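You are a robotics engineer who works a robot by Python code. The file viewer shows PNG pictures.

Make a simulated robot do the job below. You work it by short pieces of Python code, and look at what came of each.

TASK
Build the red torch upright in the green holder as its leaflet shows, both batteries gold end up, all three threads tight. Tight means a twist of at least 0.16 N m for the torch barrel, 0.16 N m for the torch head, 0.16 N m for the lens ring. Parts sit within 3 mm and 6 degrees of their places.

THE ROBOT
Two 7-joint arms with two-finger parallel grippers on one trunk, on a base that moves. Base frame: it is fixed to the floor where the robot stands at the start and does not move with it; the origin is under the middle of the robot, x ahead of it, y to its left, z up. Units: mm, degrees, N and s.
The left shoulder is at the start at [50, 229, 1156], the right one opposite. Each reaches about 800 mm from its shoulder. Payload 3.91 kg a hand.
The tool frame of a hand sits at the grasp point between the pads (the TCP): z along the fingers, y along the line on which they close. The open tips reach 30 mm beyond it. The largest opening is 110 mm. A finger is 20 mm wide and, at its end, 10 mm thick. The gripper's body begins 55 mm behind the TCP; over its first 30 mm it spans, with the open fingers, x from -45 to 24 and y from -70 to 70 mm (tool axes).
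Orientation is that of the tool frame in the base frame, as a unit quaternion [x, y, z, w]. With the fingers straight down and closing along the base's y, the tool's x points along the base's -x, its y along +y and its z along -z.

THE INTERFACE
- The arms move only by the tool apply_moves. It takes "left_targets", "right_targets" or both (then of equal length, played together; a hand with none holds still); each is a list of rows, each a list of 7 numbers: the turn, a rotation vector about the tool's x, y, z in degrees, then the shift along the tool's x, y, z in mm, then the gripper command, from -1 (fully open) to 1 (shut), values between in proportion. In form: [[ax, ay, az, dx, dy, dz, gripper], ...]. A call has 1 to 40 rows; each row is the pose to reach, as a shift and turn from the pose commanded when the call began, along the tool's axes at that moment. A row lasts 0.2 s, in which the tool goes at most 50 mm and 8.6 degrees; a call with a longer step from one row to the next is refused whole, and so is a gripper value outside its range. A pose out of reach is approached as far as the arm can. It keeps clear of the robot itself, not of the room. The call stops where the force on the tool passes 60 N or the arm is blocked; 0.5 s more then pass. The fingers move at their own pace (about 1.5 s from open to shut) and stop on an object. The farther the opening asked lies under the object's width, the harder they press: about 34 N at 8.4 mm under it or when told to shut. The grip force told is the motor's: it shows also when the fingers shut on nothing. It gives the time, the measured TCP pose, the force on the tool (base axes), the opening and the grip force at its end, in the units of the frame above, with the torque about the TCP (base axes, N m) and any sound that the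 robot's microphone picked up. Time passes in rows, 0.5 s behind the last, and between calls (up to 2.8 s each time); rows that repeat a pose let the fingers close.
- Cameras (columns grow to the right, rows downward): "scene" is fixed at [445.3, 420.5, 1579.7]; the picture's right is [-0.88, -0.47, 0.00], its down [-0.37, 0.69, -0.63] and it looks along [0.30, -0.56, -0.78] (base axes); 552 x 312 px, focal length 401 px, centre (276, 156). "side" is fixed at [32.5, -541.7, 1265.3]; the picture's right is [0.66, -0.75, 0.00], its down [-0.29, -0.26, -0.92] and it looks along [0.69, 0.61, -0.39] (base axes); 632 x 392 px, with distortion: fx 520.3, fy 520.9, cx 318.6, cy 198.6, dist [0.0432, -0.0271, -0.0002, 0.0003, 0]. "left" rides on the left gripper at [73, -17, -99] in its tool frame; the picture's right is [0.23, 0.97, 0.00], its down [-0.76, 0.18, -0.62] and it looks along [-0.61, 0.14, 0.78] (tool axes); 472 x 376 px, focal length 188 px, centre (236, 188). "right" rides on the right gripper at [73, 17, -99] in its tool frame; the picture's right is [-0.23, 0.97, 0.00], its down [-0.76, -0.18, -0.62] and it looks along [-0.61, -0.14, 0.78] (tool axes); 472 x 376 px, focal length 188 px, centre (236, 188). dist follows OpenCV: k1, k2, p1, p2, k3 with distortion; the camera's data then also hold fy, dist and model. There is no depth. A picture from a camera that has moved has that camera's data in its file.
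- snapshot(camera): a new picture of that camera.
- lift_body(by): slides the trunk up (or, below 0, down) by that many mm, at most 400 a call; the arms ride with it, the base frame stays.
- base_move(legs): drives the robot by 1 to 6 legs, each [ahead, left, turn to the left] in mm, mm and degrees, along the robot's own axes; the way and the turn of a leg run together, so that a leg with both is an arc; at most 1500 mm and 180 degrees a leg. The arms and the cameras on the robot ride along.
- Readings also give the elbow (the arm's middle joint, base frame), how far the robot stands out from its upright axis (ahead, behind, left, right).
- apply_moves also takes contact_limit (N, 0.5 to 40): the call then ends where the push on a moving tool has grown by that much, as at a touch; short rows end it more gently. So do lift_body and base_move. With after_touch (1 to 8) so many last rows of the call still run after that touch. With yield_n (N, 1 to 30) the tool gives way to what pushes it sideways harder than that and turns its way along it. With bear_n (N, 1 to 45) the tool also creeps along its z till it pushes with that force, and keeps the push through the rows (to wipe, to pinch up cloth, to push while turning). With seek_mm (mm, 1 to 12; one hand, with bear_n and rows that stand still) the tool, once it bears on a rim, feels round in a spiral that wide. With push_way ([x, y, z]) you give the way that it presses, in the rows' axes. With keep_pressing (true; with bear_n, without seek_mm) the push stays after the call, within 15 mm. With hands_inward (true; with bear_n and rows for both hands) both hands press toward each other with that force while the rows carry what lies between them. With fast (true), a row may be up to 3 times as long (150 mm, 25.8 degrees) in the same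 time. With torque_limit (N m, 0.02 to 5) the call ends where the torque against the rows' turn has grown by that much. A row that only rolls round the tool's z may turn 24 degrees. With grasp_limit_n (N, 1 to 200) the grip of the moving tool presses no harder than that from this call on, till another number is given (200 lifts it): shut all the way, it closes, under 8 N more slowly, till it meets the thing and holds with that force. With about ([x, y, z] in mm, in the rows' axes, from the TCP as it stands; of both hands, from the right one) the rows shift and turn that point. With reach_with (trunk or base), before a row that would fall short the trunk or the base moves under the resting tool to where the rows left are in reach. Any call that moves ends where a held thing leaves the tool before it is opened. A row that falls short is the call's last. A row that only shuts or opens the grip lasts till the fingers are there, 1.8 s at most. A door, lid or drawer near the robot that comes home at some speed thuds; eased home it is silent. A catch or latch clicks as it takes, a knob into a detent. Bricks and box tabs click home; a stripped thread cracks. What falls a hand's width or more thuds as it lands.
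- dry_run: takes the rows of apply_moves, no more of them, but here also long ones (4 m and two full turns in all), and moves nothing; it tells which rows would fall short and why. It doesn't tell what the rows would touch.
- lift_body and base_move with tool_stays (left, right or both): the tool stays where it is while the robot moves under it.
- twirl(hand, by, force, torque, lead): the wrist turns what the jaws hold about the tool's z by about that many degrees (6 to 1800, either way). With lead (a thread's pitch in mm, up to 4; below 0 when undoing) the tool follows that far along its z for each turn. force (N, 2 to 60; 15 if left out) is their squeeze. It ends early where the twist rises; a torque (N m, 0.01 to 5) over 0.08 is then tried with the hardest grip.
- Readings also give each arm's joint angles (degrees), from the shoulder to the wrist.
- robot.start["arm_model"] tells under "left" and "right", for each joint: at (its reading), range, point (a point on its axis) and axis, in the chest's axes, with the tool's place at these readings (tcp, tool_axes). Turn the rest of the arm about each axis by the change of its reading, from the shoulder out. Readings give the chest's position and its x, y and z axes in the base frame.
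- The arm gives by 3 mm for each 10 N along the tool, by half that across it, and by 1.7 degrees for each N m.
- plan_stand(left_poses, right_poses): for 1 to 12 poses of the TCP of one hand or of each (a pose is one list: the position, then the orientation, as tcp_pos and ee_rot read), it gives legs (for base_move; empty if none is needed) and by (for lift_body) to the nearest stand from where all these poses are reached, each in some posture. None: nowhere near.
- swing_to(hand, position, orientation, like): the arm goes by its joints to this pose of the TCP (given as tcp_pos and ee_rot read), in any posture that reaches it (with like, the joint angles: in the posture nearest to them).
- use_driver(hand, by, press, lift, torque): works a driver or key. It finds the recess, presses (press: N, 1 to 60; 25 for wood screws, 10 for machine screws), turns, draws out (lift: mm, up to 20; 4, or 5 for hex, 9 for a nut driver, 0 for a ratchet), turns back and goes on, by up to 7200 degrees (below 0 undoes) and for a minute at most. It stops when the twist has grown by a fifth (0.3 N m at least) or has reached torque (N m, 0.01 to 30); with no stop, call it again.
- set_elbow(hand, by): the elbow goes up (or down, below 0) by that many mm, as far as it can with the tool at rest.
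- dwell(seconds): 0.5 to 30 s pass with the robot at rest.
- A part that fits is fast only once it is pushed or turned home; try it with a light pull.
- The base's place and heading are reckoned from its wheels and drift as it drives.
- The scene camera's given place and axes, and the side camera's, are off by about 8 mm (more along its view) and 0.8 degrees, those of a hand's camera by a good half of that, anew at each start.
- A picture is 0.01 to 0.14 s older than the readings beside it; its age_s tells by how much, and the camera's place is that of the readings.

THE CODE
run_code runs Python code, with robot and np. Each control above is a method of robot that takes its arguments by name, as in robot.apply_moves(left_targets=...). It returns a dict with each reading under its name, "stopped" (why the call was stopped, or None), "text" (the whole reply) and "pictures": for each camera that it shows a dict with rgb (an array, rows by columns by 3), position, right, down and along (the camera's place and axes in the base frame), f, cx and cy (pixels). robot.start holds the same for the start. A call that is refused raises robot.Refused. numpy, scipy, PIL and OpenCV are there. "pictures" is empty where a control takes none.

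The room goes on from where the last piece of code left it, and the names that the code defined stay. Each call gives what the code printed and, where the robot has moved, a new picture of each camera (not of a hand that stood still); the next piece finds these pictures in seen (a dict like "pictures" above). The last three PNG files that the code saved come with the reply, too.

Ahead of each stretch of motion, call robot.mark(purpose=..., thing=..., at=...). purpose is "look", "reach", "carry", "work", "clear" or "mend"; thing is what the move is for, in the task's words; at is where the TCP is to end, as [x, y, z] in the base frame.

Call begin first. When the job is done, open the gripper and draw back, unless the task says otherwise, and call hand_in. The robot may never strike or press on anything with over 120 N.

Request:
begin()

```text
The code runs in /workdir/runs/start0.
time_s: 0.0
left_tcp_pos: [442.6, 79.1, 1091.9]
left_ee_rot: [-0.001, 1.0, 0.0, 0.0]
left_force: [0.3, -0.3, -0.7]
left_moment: [0.0, 0.01, -0.02]
left_opening: 109.8
left_finger_force: 0.0
left_joint angles: [102.9, 26.6, -83.6, 95.7, -77.1, 100.8, -109.0]
left_elbow: [328.8, 349.4, 1221.2]
right_tcp_pos: [385.8, -261.8, 1074.2]
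right_ee_rot: [0.0, 1.0, -0.001, 0.0]
right_force: [-0.2, -0.9, 0.2]
right_moment: [0.03, -0.01, 0.01]
right_opening: 109.9
right_finger_force: 0.0
right_joint angles: [-24.1, 136.7, 27.9, 116.6, -52.9, 69.0, -139.1]
right_elbow: [159.3, -435.7, 1360.3]
trunk travel left (down, up): [-376.0, 127.0]
robot x, y, heading: [0.9, 2.8, -0.1]
stands out: [487.0, 295.0, 411.0, 509.0]
chest position: [0.5, -0.7, 1156.2]
chest axes: [[1.0, 0.0, 0.0], [0.0, 1.0, 0.0], [0.0, 0.0, 1.0]]
at 0 s; pictures: scene, right, left, side
```

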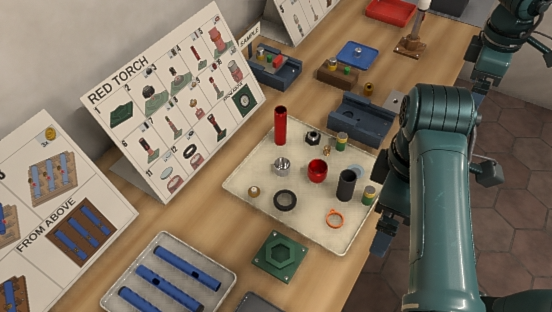

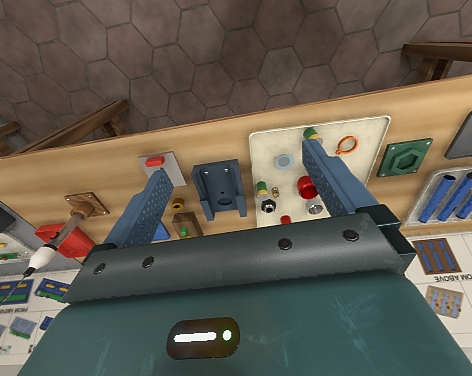

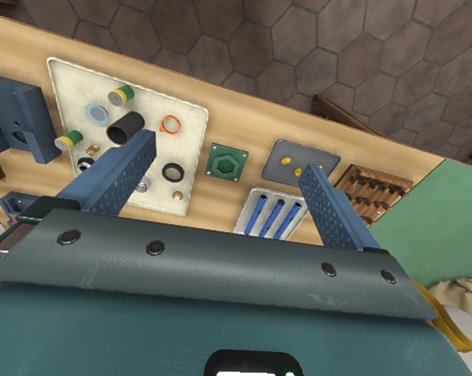

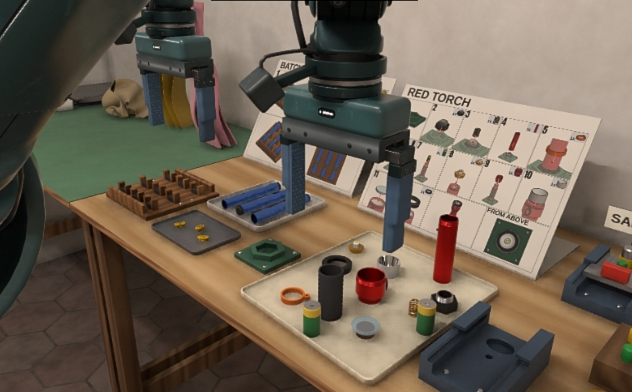

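```python
from PIL import Image
import cv2
print(robot.start.keys())
P=robot.start['pictures']
for k,v in P.items():
    print(k,{a:(b if a!='rgb' else b.shape) for a,b in v.items()})
def crop(img,box,s,name):
    x0,y0,x1,y1=box
    im=Image.fromarray(img[y0:y1,x0:x1]).resize(((x1-x0)*s,(y1-y0)*s),Image.LANCZOS)
    im.save(name)
crop(P['scene']['rgb'],(70,0,280,210),6,'a.png')
crop(P['side']['rgb'],(350,75,610,285),5,'b.png')
crop(P['side']['rgb'],(225,200,505,392),5,'c.png')
print(robot.start['arm_model'])
```

```text
dict_keys(['stopped', 'text', 'time_s', 'left_tcp_pos', 'left_ee_rot', 'left_force', 'left_moment', 'left_opening', 'left_finger_force', 'left_joint angles', 'left_elbow', 'right_tcp_pos', 'right_ee_rot', 'right_force', 'right_moment', 'right_opening', 'right_finger_force', 'right_joint angles', 'right_elbow', 'trunk travel left (down, up)', 'robot x, y, heading', 'stands out', 'chest position', 'chest axes', 'pictures', 'arm_model'])
scene {'position': array([ 445.3,  420.5, 1579.7]), 'right': array([-0.8823, -0.4706,  0.    ]), 'down': array([-0.3659,  0.6859, -0.629 ]), 'along': array([ 0.296 , -0.555 , -0.7774]), 'f': 400.6, 'cx': 276.0, 'cy': 156.0, 'age_s': 0.126, 'rgb': (312, 552, 3)}
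right {'position': array([ 313.8, -244. , 1172.9]), 'right': array([2.274e-01, 9.738e-01, 4.000e-04]), 'down': array([ 0.7608, -0.1779,  0.6242]), 'along': array([ 0.6079, -0.1416, -0.7813]), 'f': 188.3, 'cx': 236.0, 'cy': 188.0, 'age_s': 0.032, 'rgb': (376, 472, 3)}
left {'position': array([ 367.7,   61.2, 1191.9]), 'right': array([-2.270e-01,  9.739e-01,  2.000e-04]), 'down': array([0.762 , 0.1775, 0.6228]), 'along': array([ 0.6065,  0.1415, -0.7824]), 'f': 188.3, 'cx': 236.0, 'cy': 188.0, 'age_s': 0.024, 'rgb': (376, 472, 3)}
side {'position': array([  32.5, -541.7, 1265.3]), 'right': array([ 0.6605, -0.7508,  0.    ]), 'down': array([-0.293 , -0.2577, -0.9207]), 'along': array([ 0.6913,  0.6081, -0.3902]), 'f': 520.3, 'cx': 318.6, 'cy': 198.6, 'fy': 520.9, 'dist': array([ 0.0432, -0.0271, -0.0002,  0.0003,  0.    ]), 'model': 'radial', 'age_s': 0.075, 'rgb': (392, 632, 3)}
{'left': {'at': [102.86, 26.56, -83.55, 95.72, -77.13, 100.8, -108.95], 'range': [[-66.0, 170.0], [-23.0, 147.0], [-147.0, 147.0], [2.0, 144.0], [-164.0, 164.0], [-115.0, 115.0], [-172.0, 172.0]], 'point': [[50.0, 164.6, 0.0], [50.0, 229.0, 0.0], [131.1, 270.6, 18.5], [328.5, 349.8, 65.9], [377.3, 267.8, 88.2], [442.4, 78.3, 126.5], [442.4, 78.3, 71.5]], 'axis': [[0.0, -1.0, 0.0], [-0.2225, 0.0, 0.9749], [-0.872, -0.4471, -0.1991], [0.2701, -0.1004, -0.9576], [-0.3192, 0.929, -0.1874], [0.9457, 0.3249, 0.0001], [-0.0001, 0.0001, 1.0]], 'slides': [False, False, False, False, False, False, False], 'tcp': [442.4, 78.2, -63.5], 'tool_axes': [[-1.0, -0.0001, -0.0001], [-0.0001, 1.0, -0.0001], [0.0001, -0.0001, -1.0]]}, 'right': {'at': [-24.11, 136.66, 27.86, 116.57, -52.89, 69.02, -139.15], 'range': [[-66.0, 170.0], [-23.0, 147.0], [-147.0, 147.0], [2.0, 144.0], [-164.0, 164.0], [-115.0, 115.0], [-172.0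, 172.0]], 'point': [[50.0, -164.6, 0.0], [50.0, -229.0, 0.0], [77.6, -292.8, 61.7], [160.9, -435.0, 204.4], [242.3, -385.6, 181.3], [386.4, -260.9, 108.3], [386.4, -260.9, 53.3]], 'axis': [[0.0, -1.0, 0.0], [-0.9128, 0.0, 0.4085], [0.2971, -0.6864, 0.6638], [-0.1786, 0.643, 0.7448], [0.7061, 0.6109, -0.3581], [-0.6542, 0.7563, 0.0003], [-0.0002, 0.0002, -1.0]], 'slides': [False, False, False, False, False, False, False], 'tcp': [386.4, -260.9, -81.7], 'tool_axes': [[-1.0, -0.0002, 0.0002], [-0.0002, 1.0, 0.0002], [-0.0002, 0.0002, -1.0]]}}
at 0 s; pictures: a.png, b.png, c.png
```

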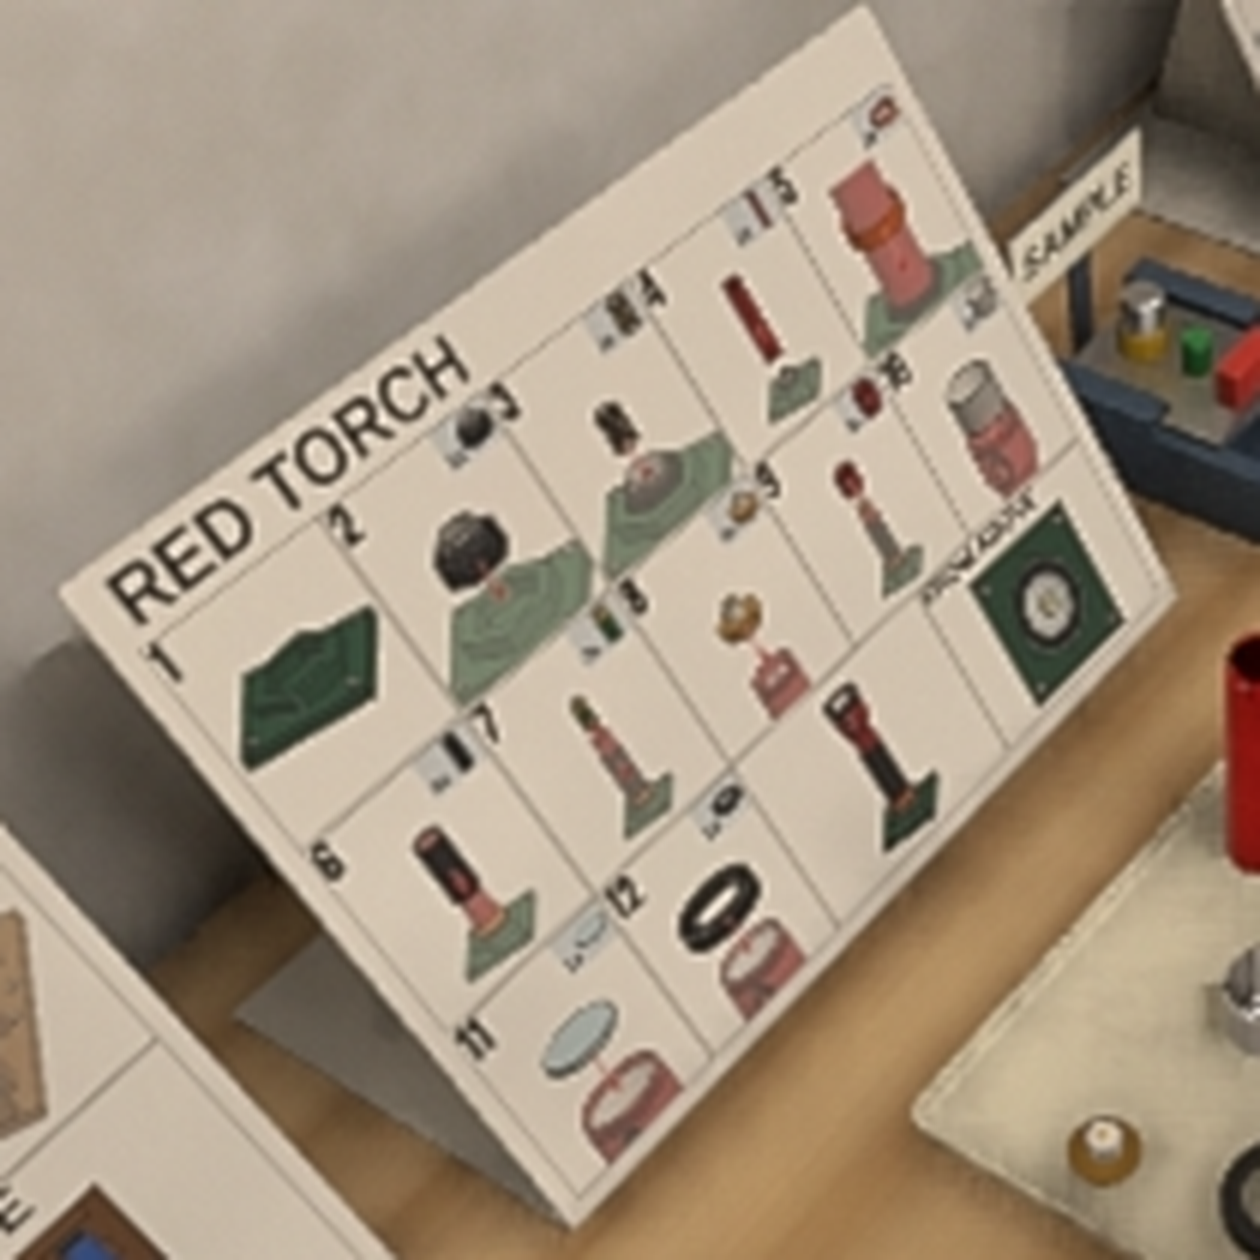

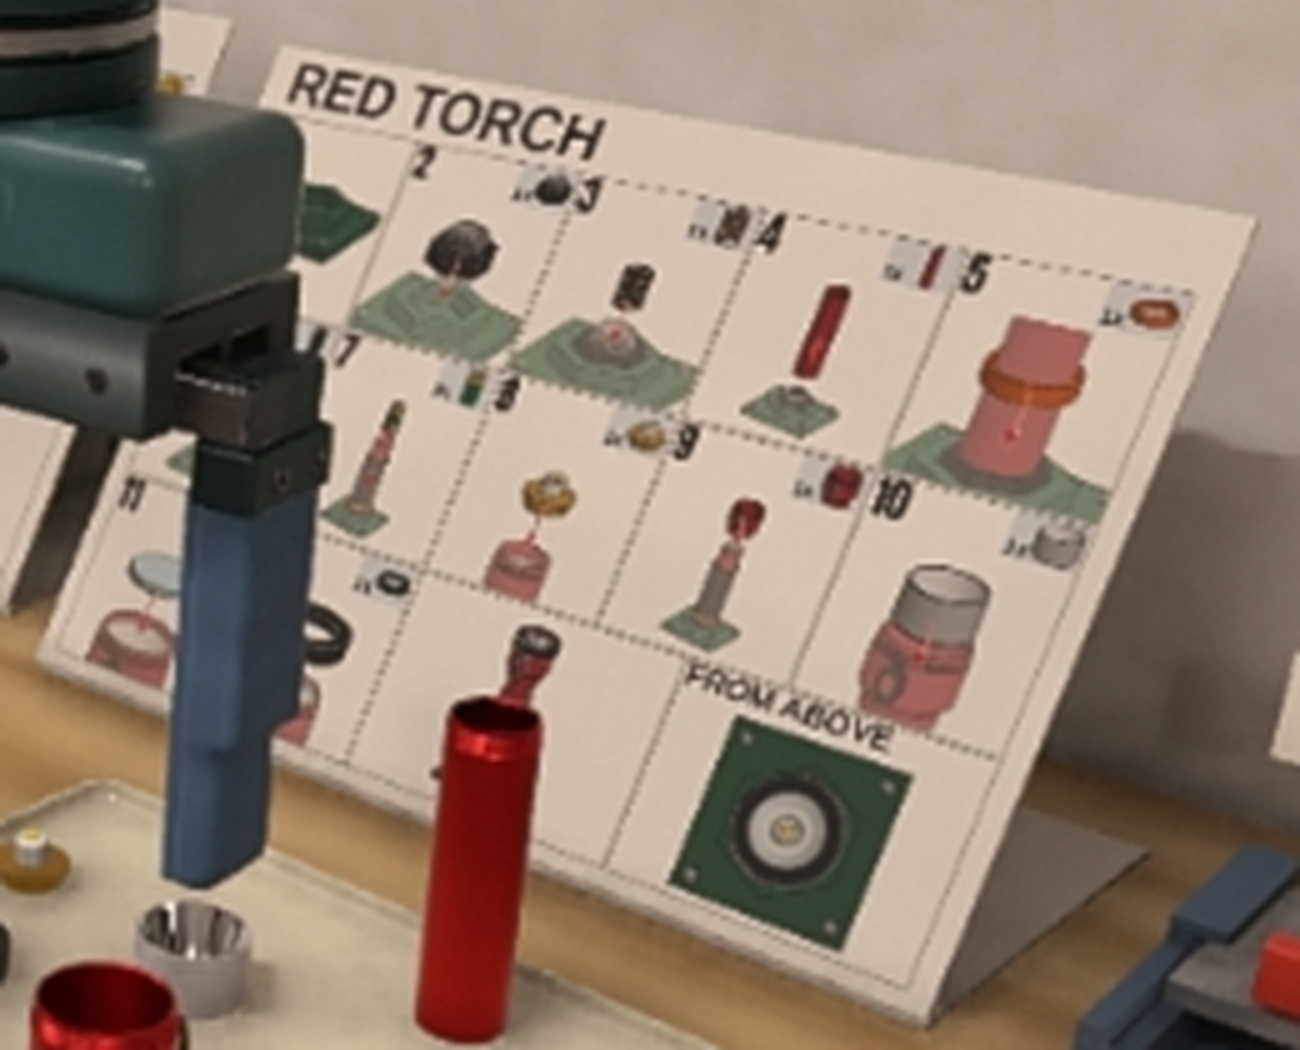

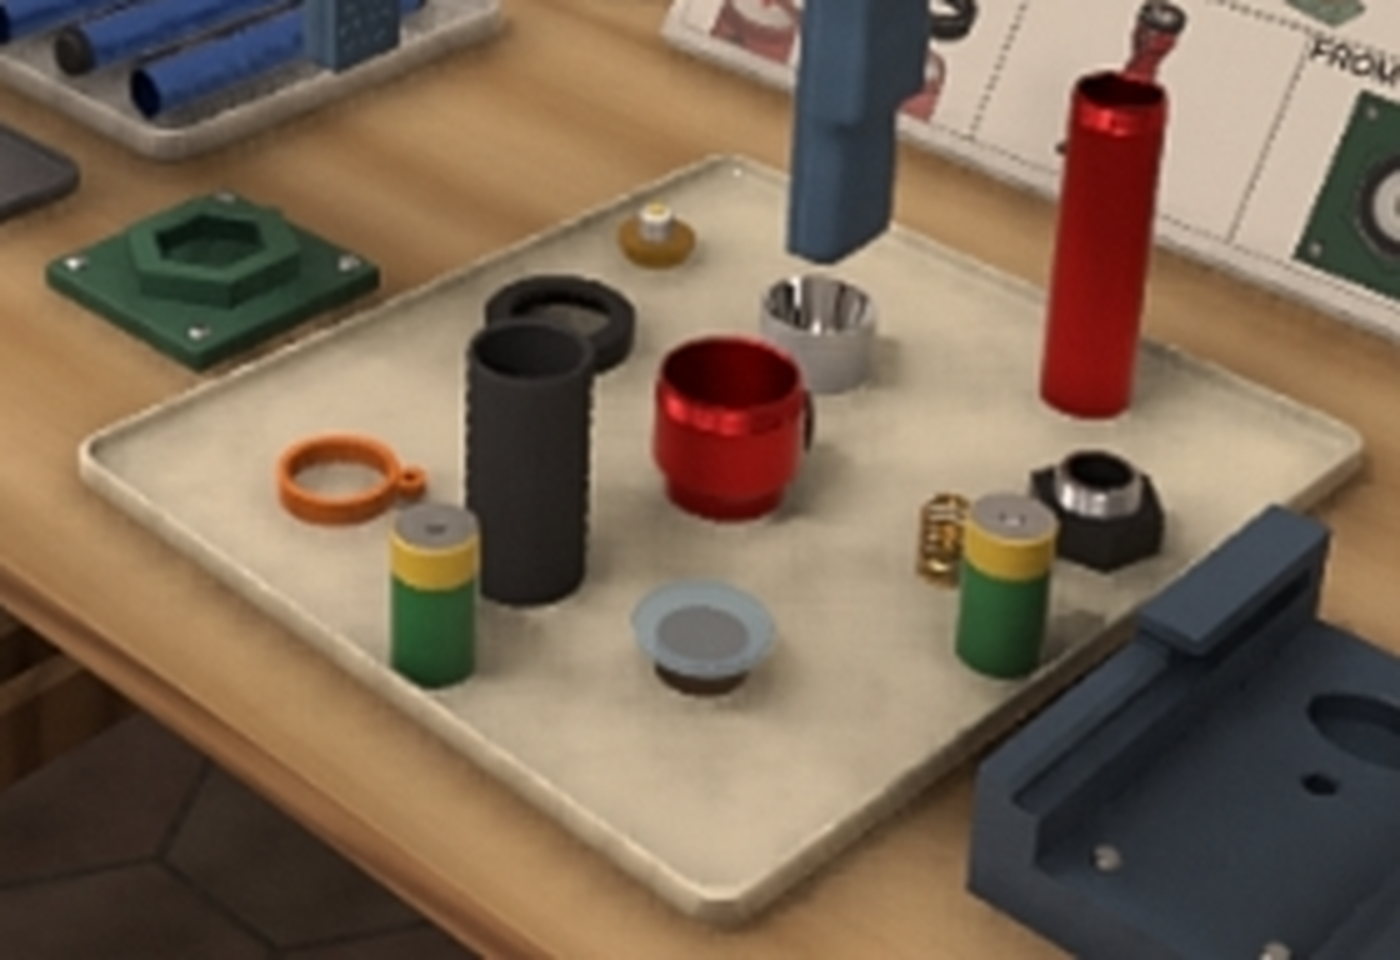

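```python
def avg(cam,n=8):
    ims=[];p=None
    for i in range(n):
        r=robot.snapshot(camera=cam); p=r['pictures'][cam]; ims.append(p['rgb'].astype(float))
    p=dict(p); p['rgb']=np.clip(np.mean(ims,0)+.5,0,255).astype(np.uint8); p['std']=np.std(ims,0).mean()
    return p,r
A={}
for c in ['scene','side','left','right']:
    A[c],r=avg(c); print(c,A[c]['std'])
print(r['text'])
def crop(img,box,s,name,grid=0):
    x0,y0,x1,y1=box
    im=cv2.resize(img[y0:y1,x0:x1],None,fx=s,fy=s,interpolation=cv2.INTER_CUBIC)
    if grid:
        im=im.copy()
        for x in range((x0//grid+1)*grid,x1,grid):
            X=int((x-x0+.5)*s); cv2.line(im,(X,0),(X,10),(255,255,255),1); cv2.putText(im,str(x),(X-12,22),0,.4,(255,255,0),1)
            for y in range((y0//grid+1)*grid,y1,grid):
                Y=int((y-y0+.5)*s); cv2.circle(im,(X,Y),1,(0,255,255),-1)
        for y in range((y0//grid+1)*grid,y1,grid):
            Y=int((y-y0+.5)*s); cv2.putText(im,str(y),(0,Y+4),0,.4,(255,255,0),1)
    Image.fromarray(im).save(name)
def rect(img,pts,name):
    M=cv2.getPerspectiveTransform(np.float32(pts),np.float32([[0,0],[1500,0],[1500,1050],[0,1050]]))
    Image.fromarray(cv2.warpPerspective(img,M,(1500,1050),flags=cv2.INTER_CUBIC)).save(name)
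rect(A['scene']['rgb'],[[79.5,98],[214,0],[266,99],[165,204.5]],'a.png')
rect(A['side']['rgb'],[[406,83.5],[601,118],[536,280],[357,207]],'b.png')
crop(A['scene']['rgb'],(215,95,395,295),7,'c.png',10)
```

```text
scene 0.691207514637562
side 0.6898803915367244
left 7.335157274474678
right 4.74548200899501
taken
at 0 s; pictures: a.png, b.png, c.png
```

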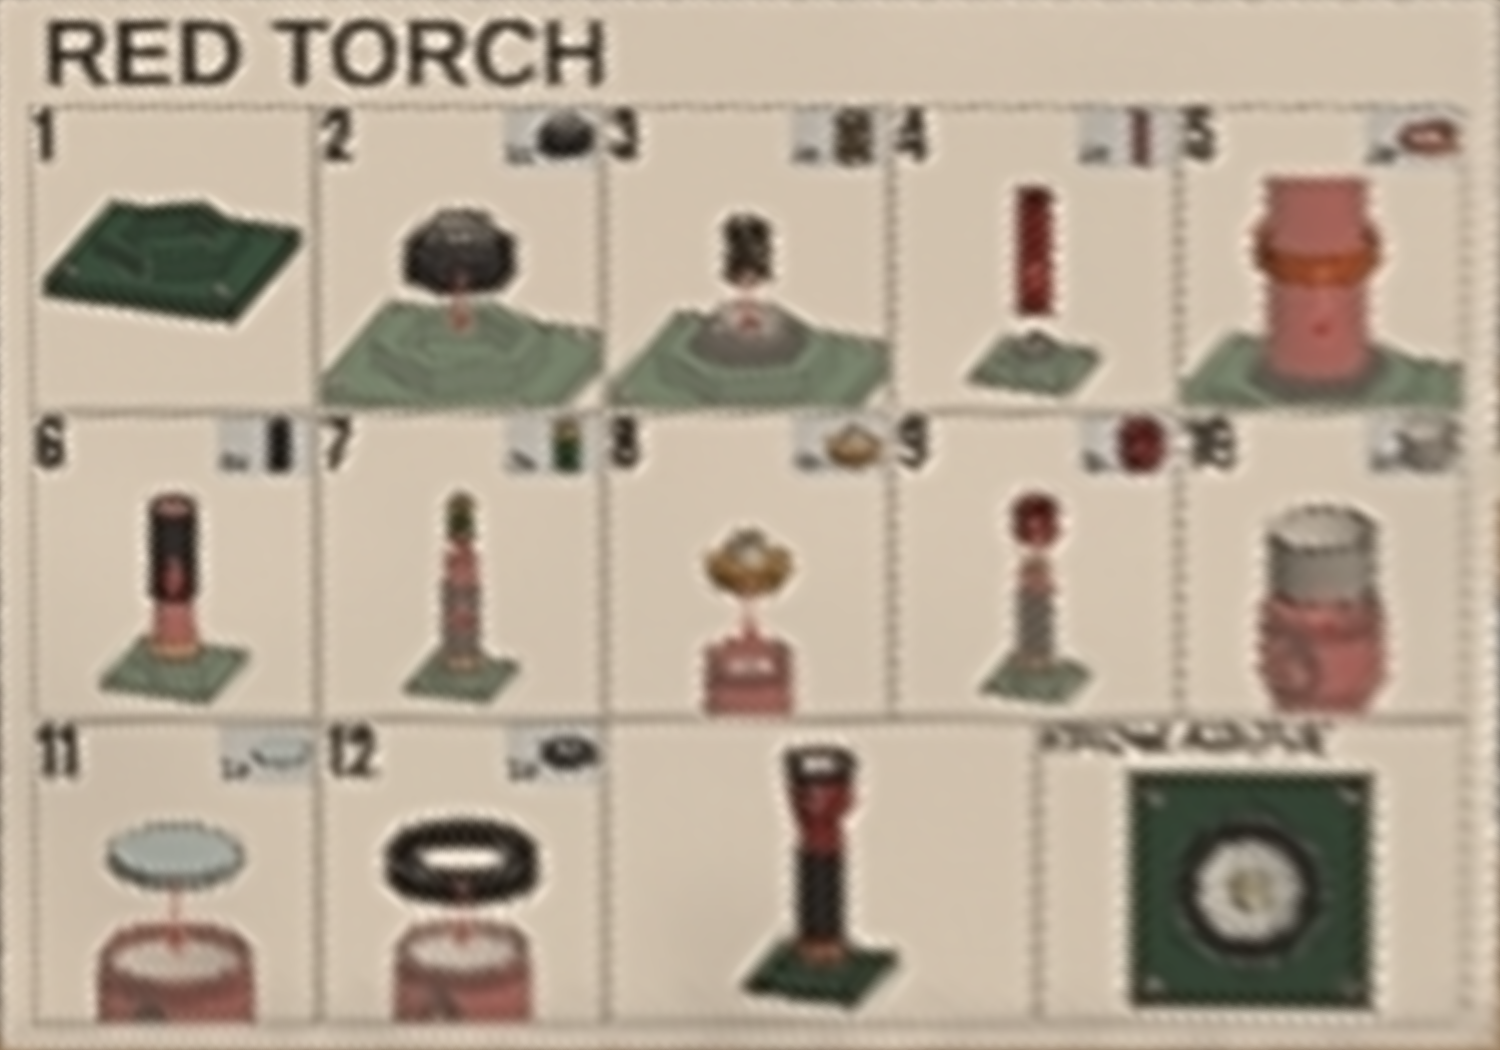

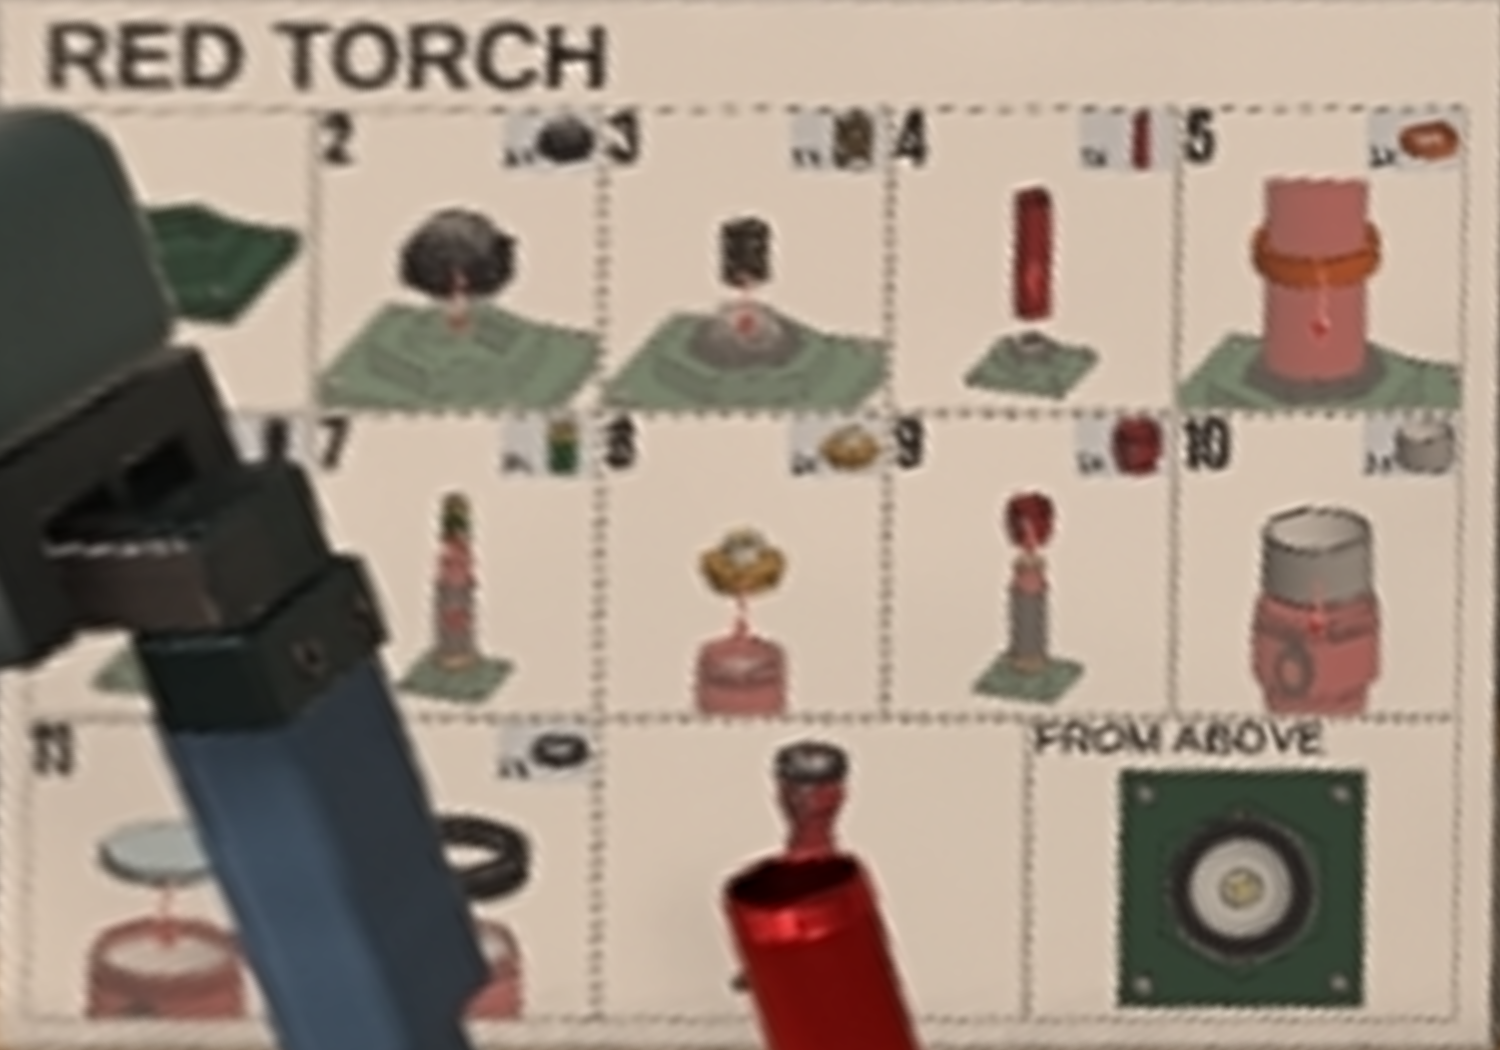

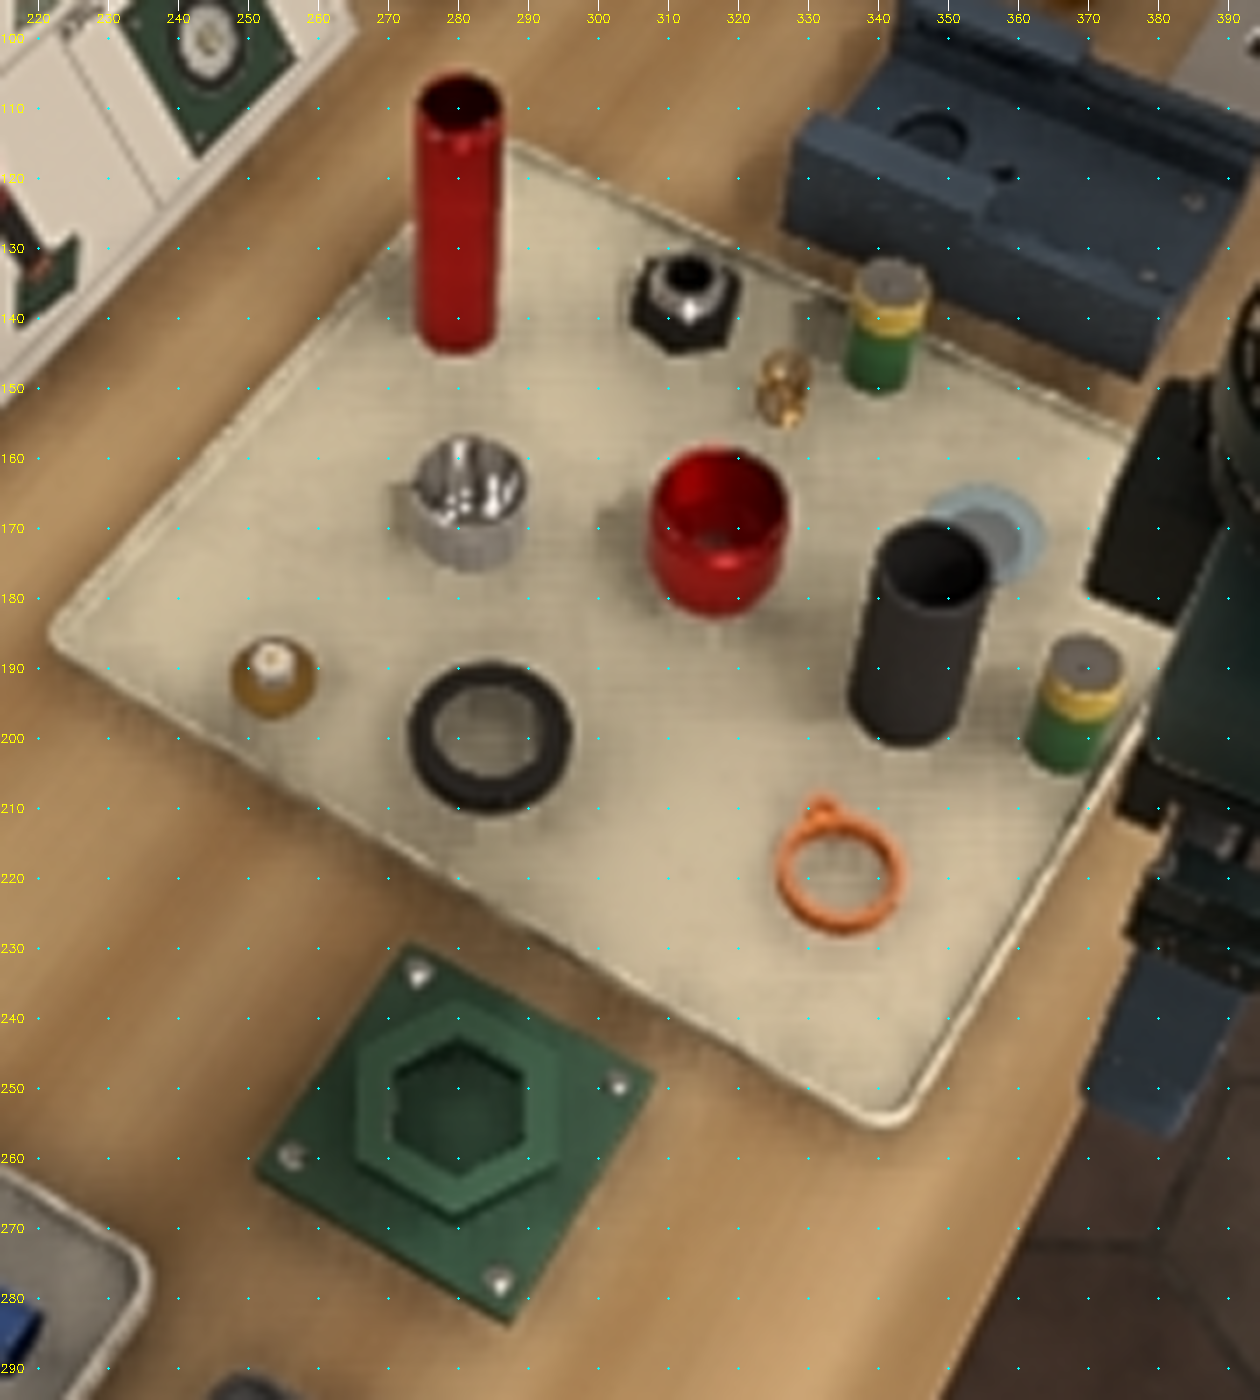

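```python
for c in ['left','right']:
    for i in range(4):
        r=robot.snapshot(camera=c); p=r['pictures'][c]
        print(c,p['rgb'].mean((0,1)),p['position'],p['age_s'], np.abs(p['rgb'].astype(float)-A[c]['rgb']).mean())
print(r.keys())
crop(A['side']['rgb'],(225,205,505,392),6,'a.png',10)
crop(A['left']['rgb'],(40,50,260,225),7,'b.png',10)
crop(A['right']['rgb'],(240,105,440,235),8,'c.png',10)
```

```text
left [102.3618599  103.93853678  92.59078052] [ 367.7   61.2 1191.9] 0.024 0.6948645420122611
left [111.23045325 112.93147088 100.71846263] [ 367.7   61.2 1191.9] 0.024 8.979891663661498
left [ 99.56559908 101.09872543  90.03279391] [ 367.7   61.2 1191.9] 0.024 2.4234076361341508
left [100.91606    102.46598337  91.2602326 ] [ 367.7   61.2 1191.9] 0.024 1.1870191729775212
right [94.51268933 89.08319622 77.63496777] [ 313.8 -244.  1172.9] 0.032 3.753831590335377
right [99.25769699 93.58966485 81.64131807] [ 313.8 -244.  1172.9] 0.032 0.854127223824979
right [86.0098269  81.001527   70.45351379] [ 313.8 -244.  1172.9] 0.032 11.674816309051568
right [97.69587315 92.11112739 80.3282546 ] [ 313.8 -244.  1172.9] 0.032 0.9309449753576151
dict_keys(['stopped', 'text', 'taken', 'pictures'])
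at 0 s; pictures: a.png, b.png, c.png
```

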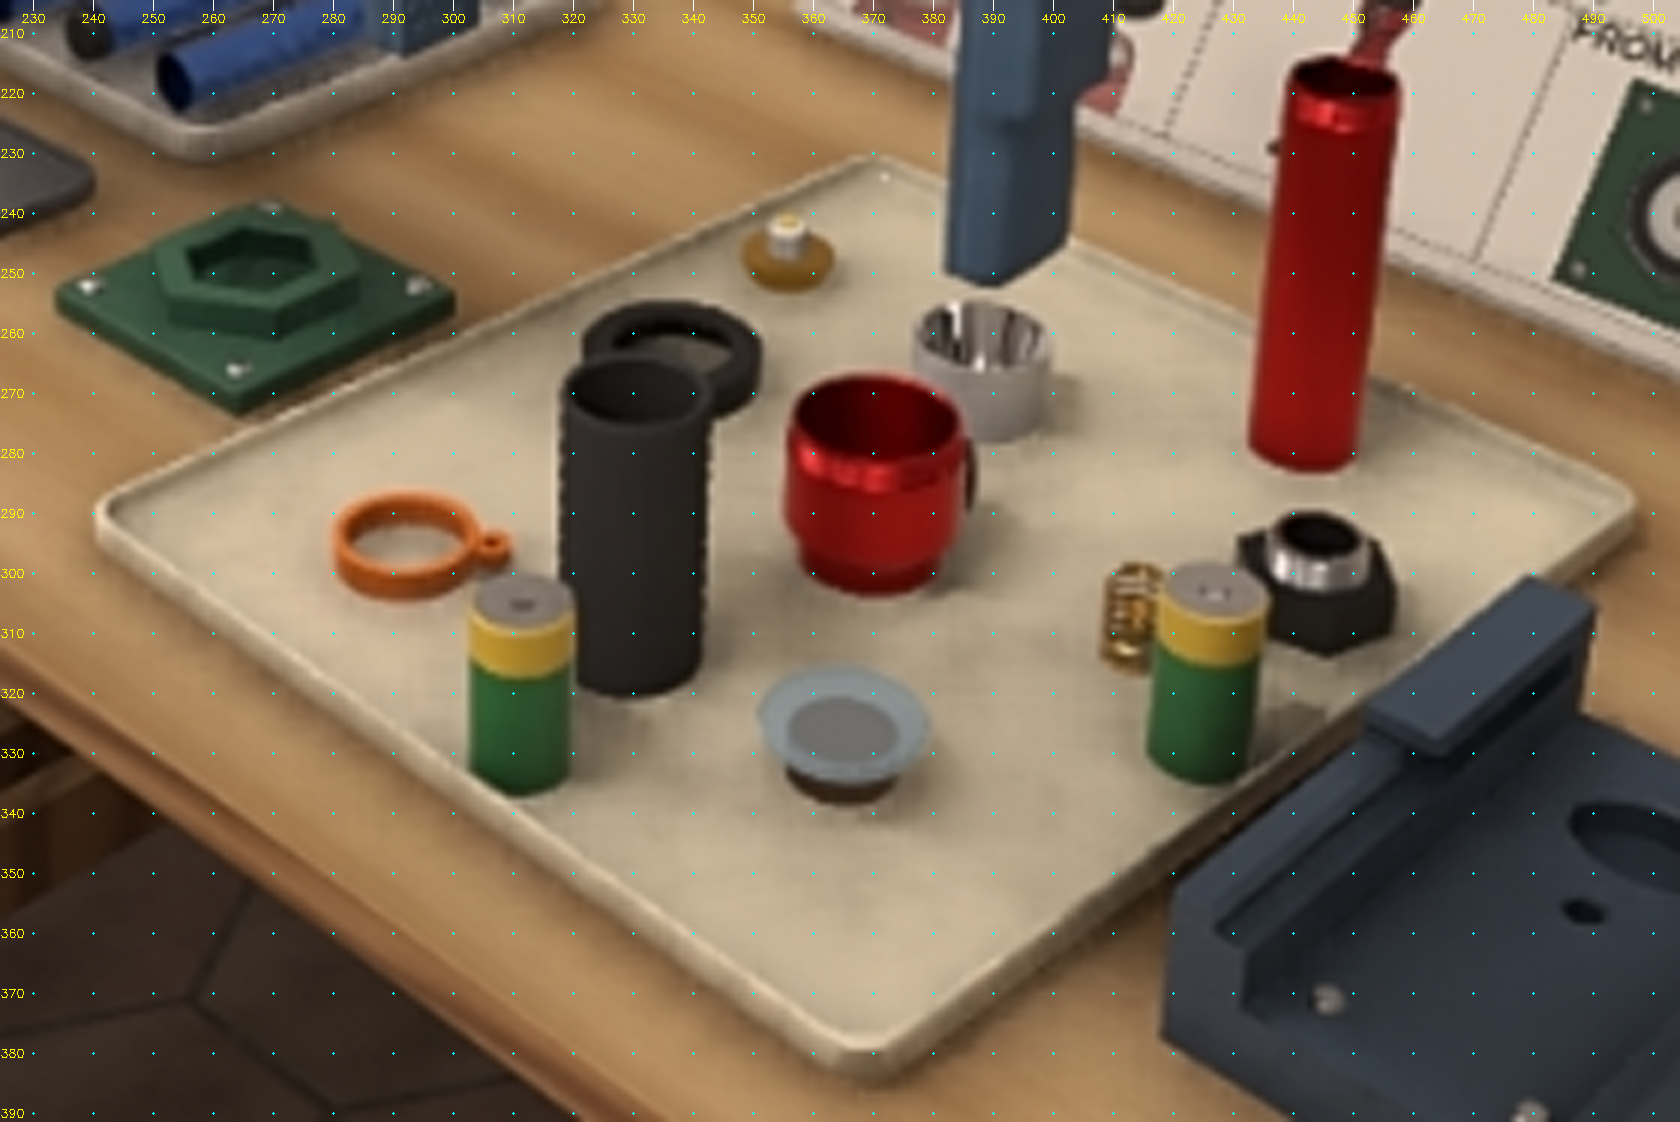

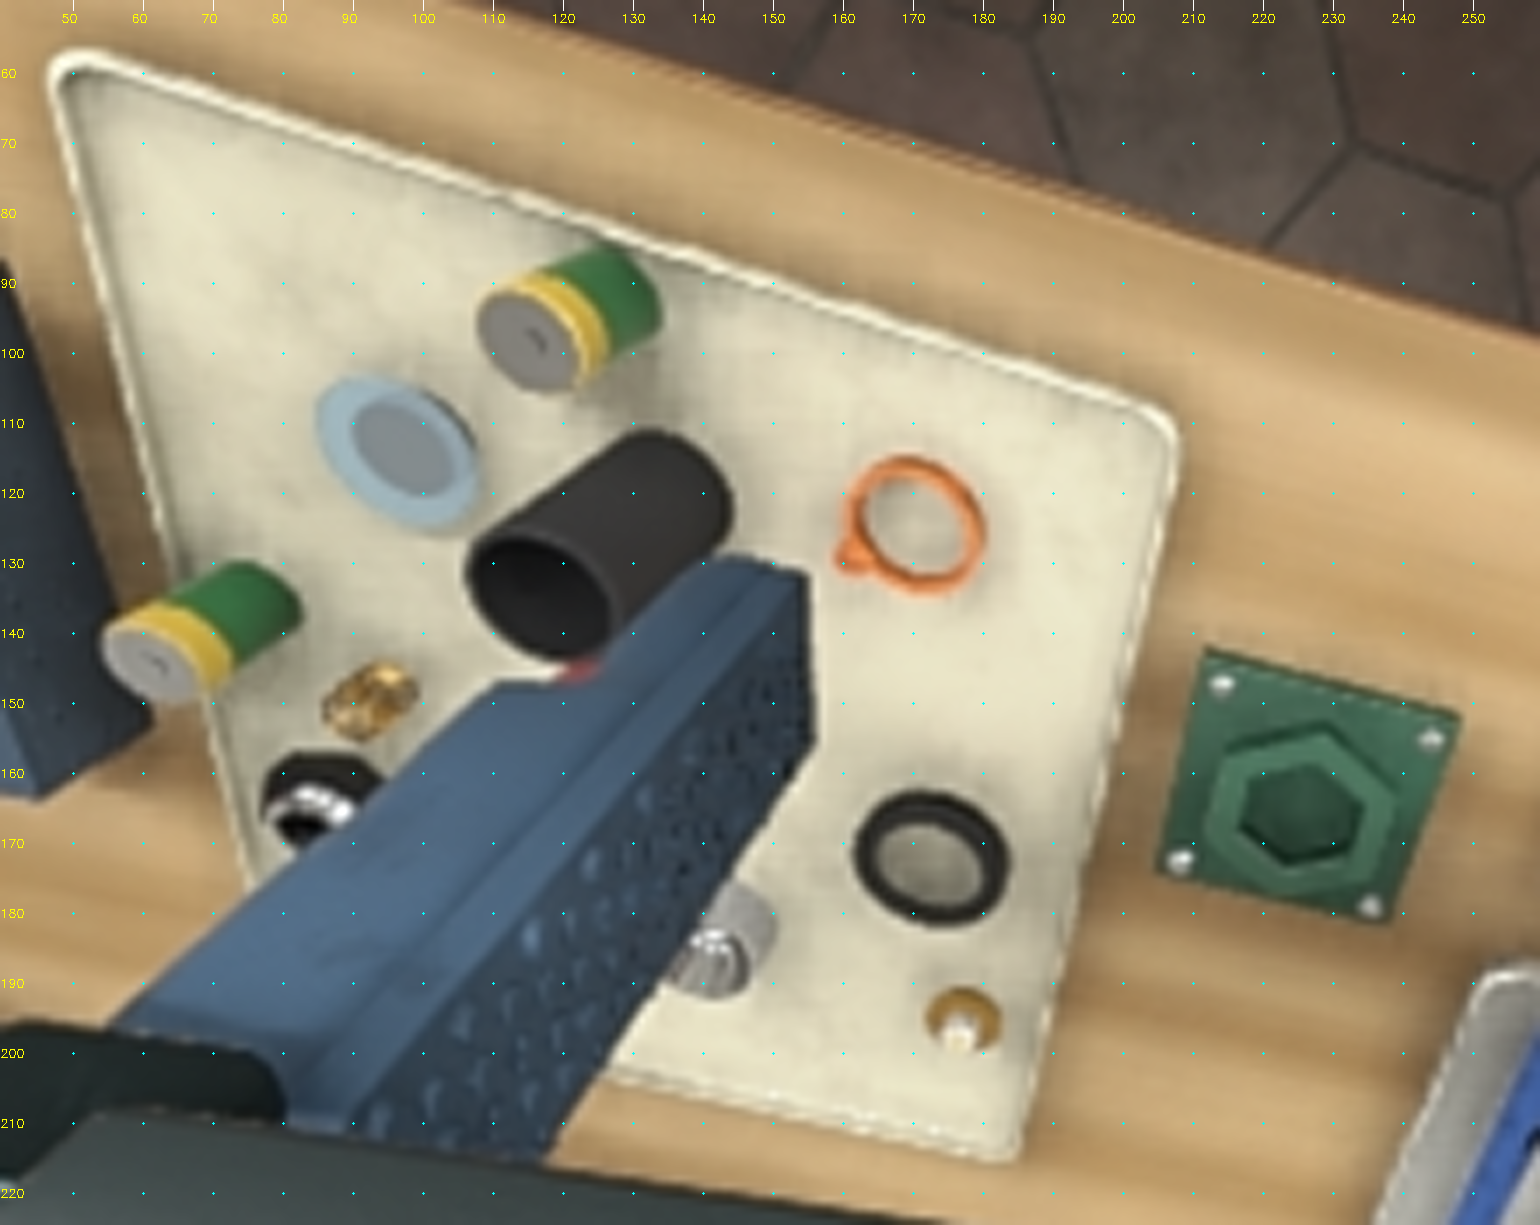

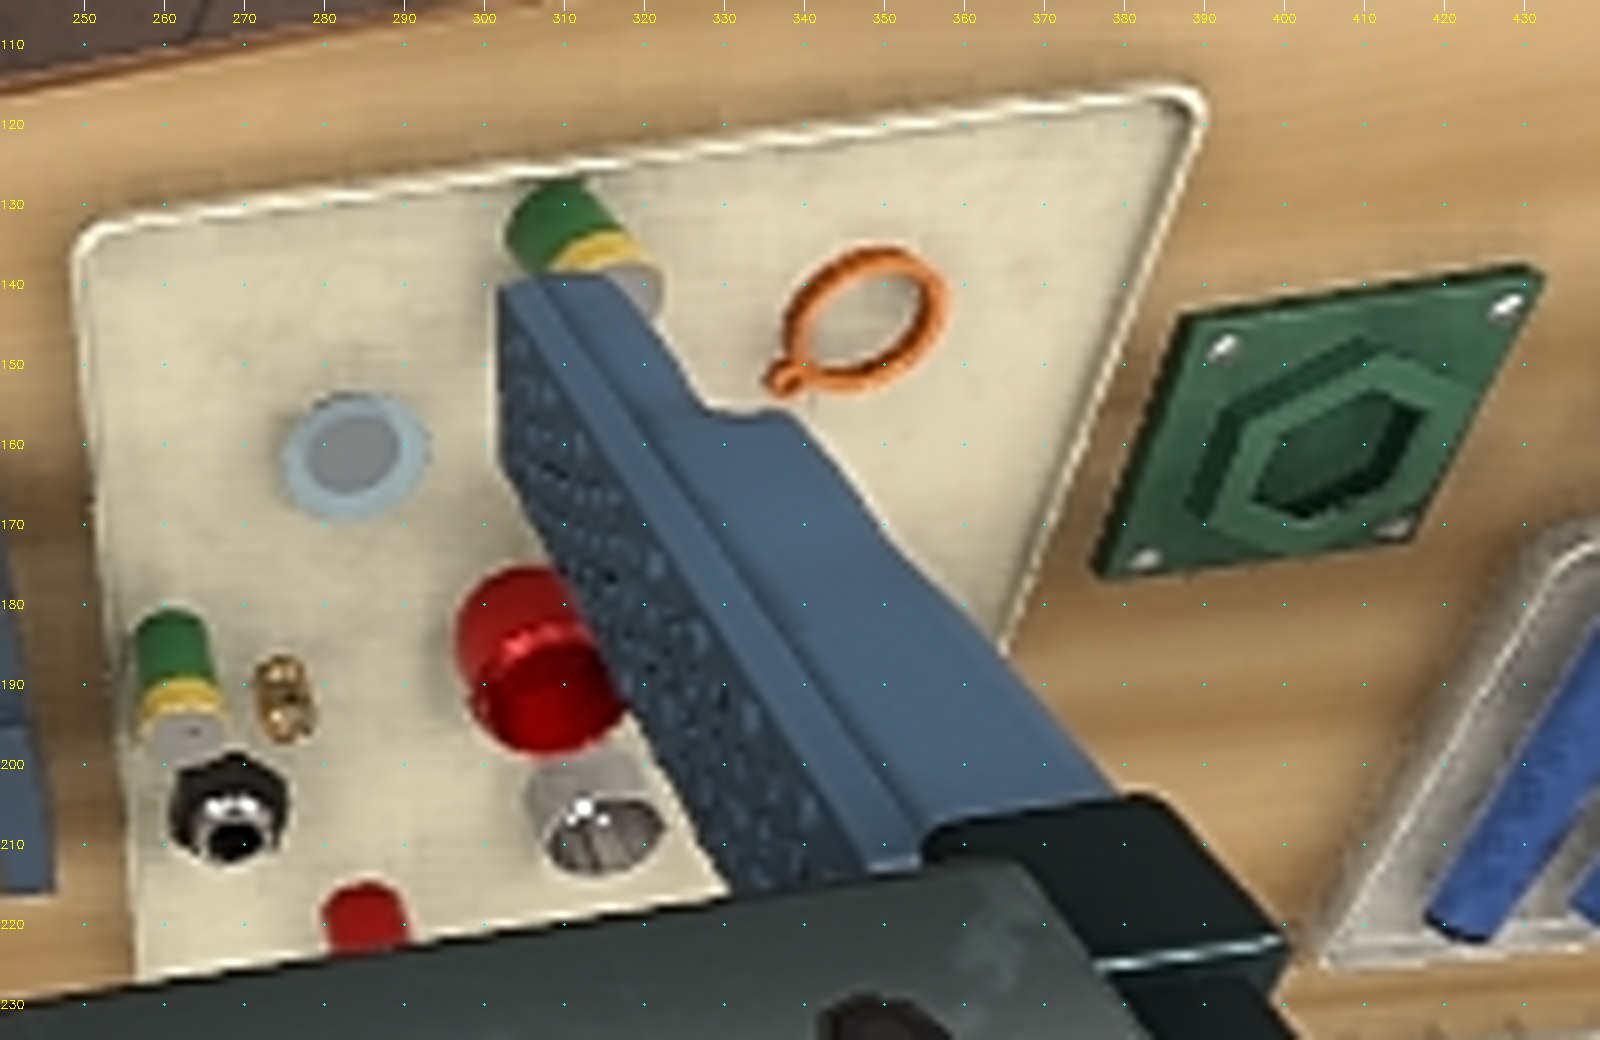

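```python
crop(A['side']['rgb'],(270,120,430,260),9,'a.png',10)
crop(A['left']['rgb'],(40,115,400,265),4,'b.png',10)
crop(A['side']['rgb'],(125,50,235,160),10,'c.png',10)
```

```text
at 0 s; pictures: a.png, b.png, c.png
```

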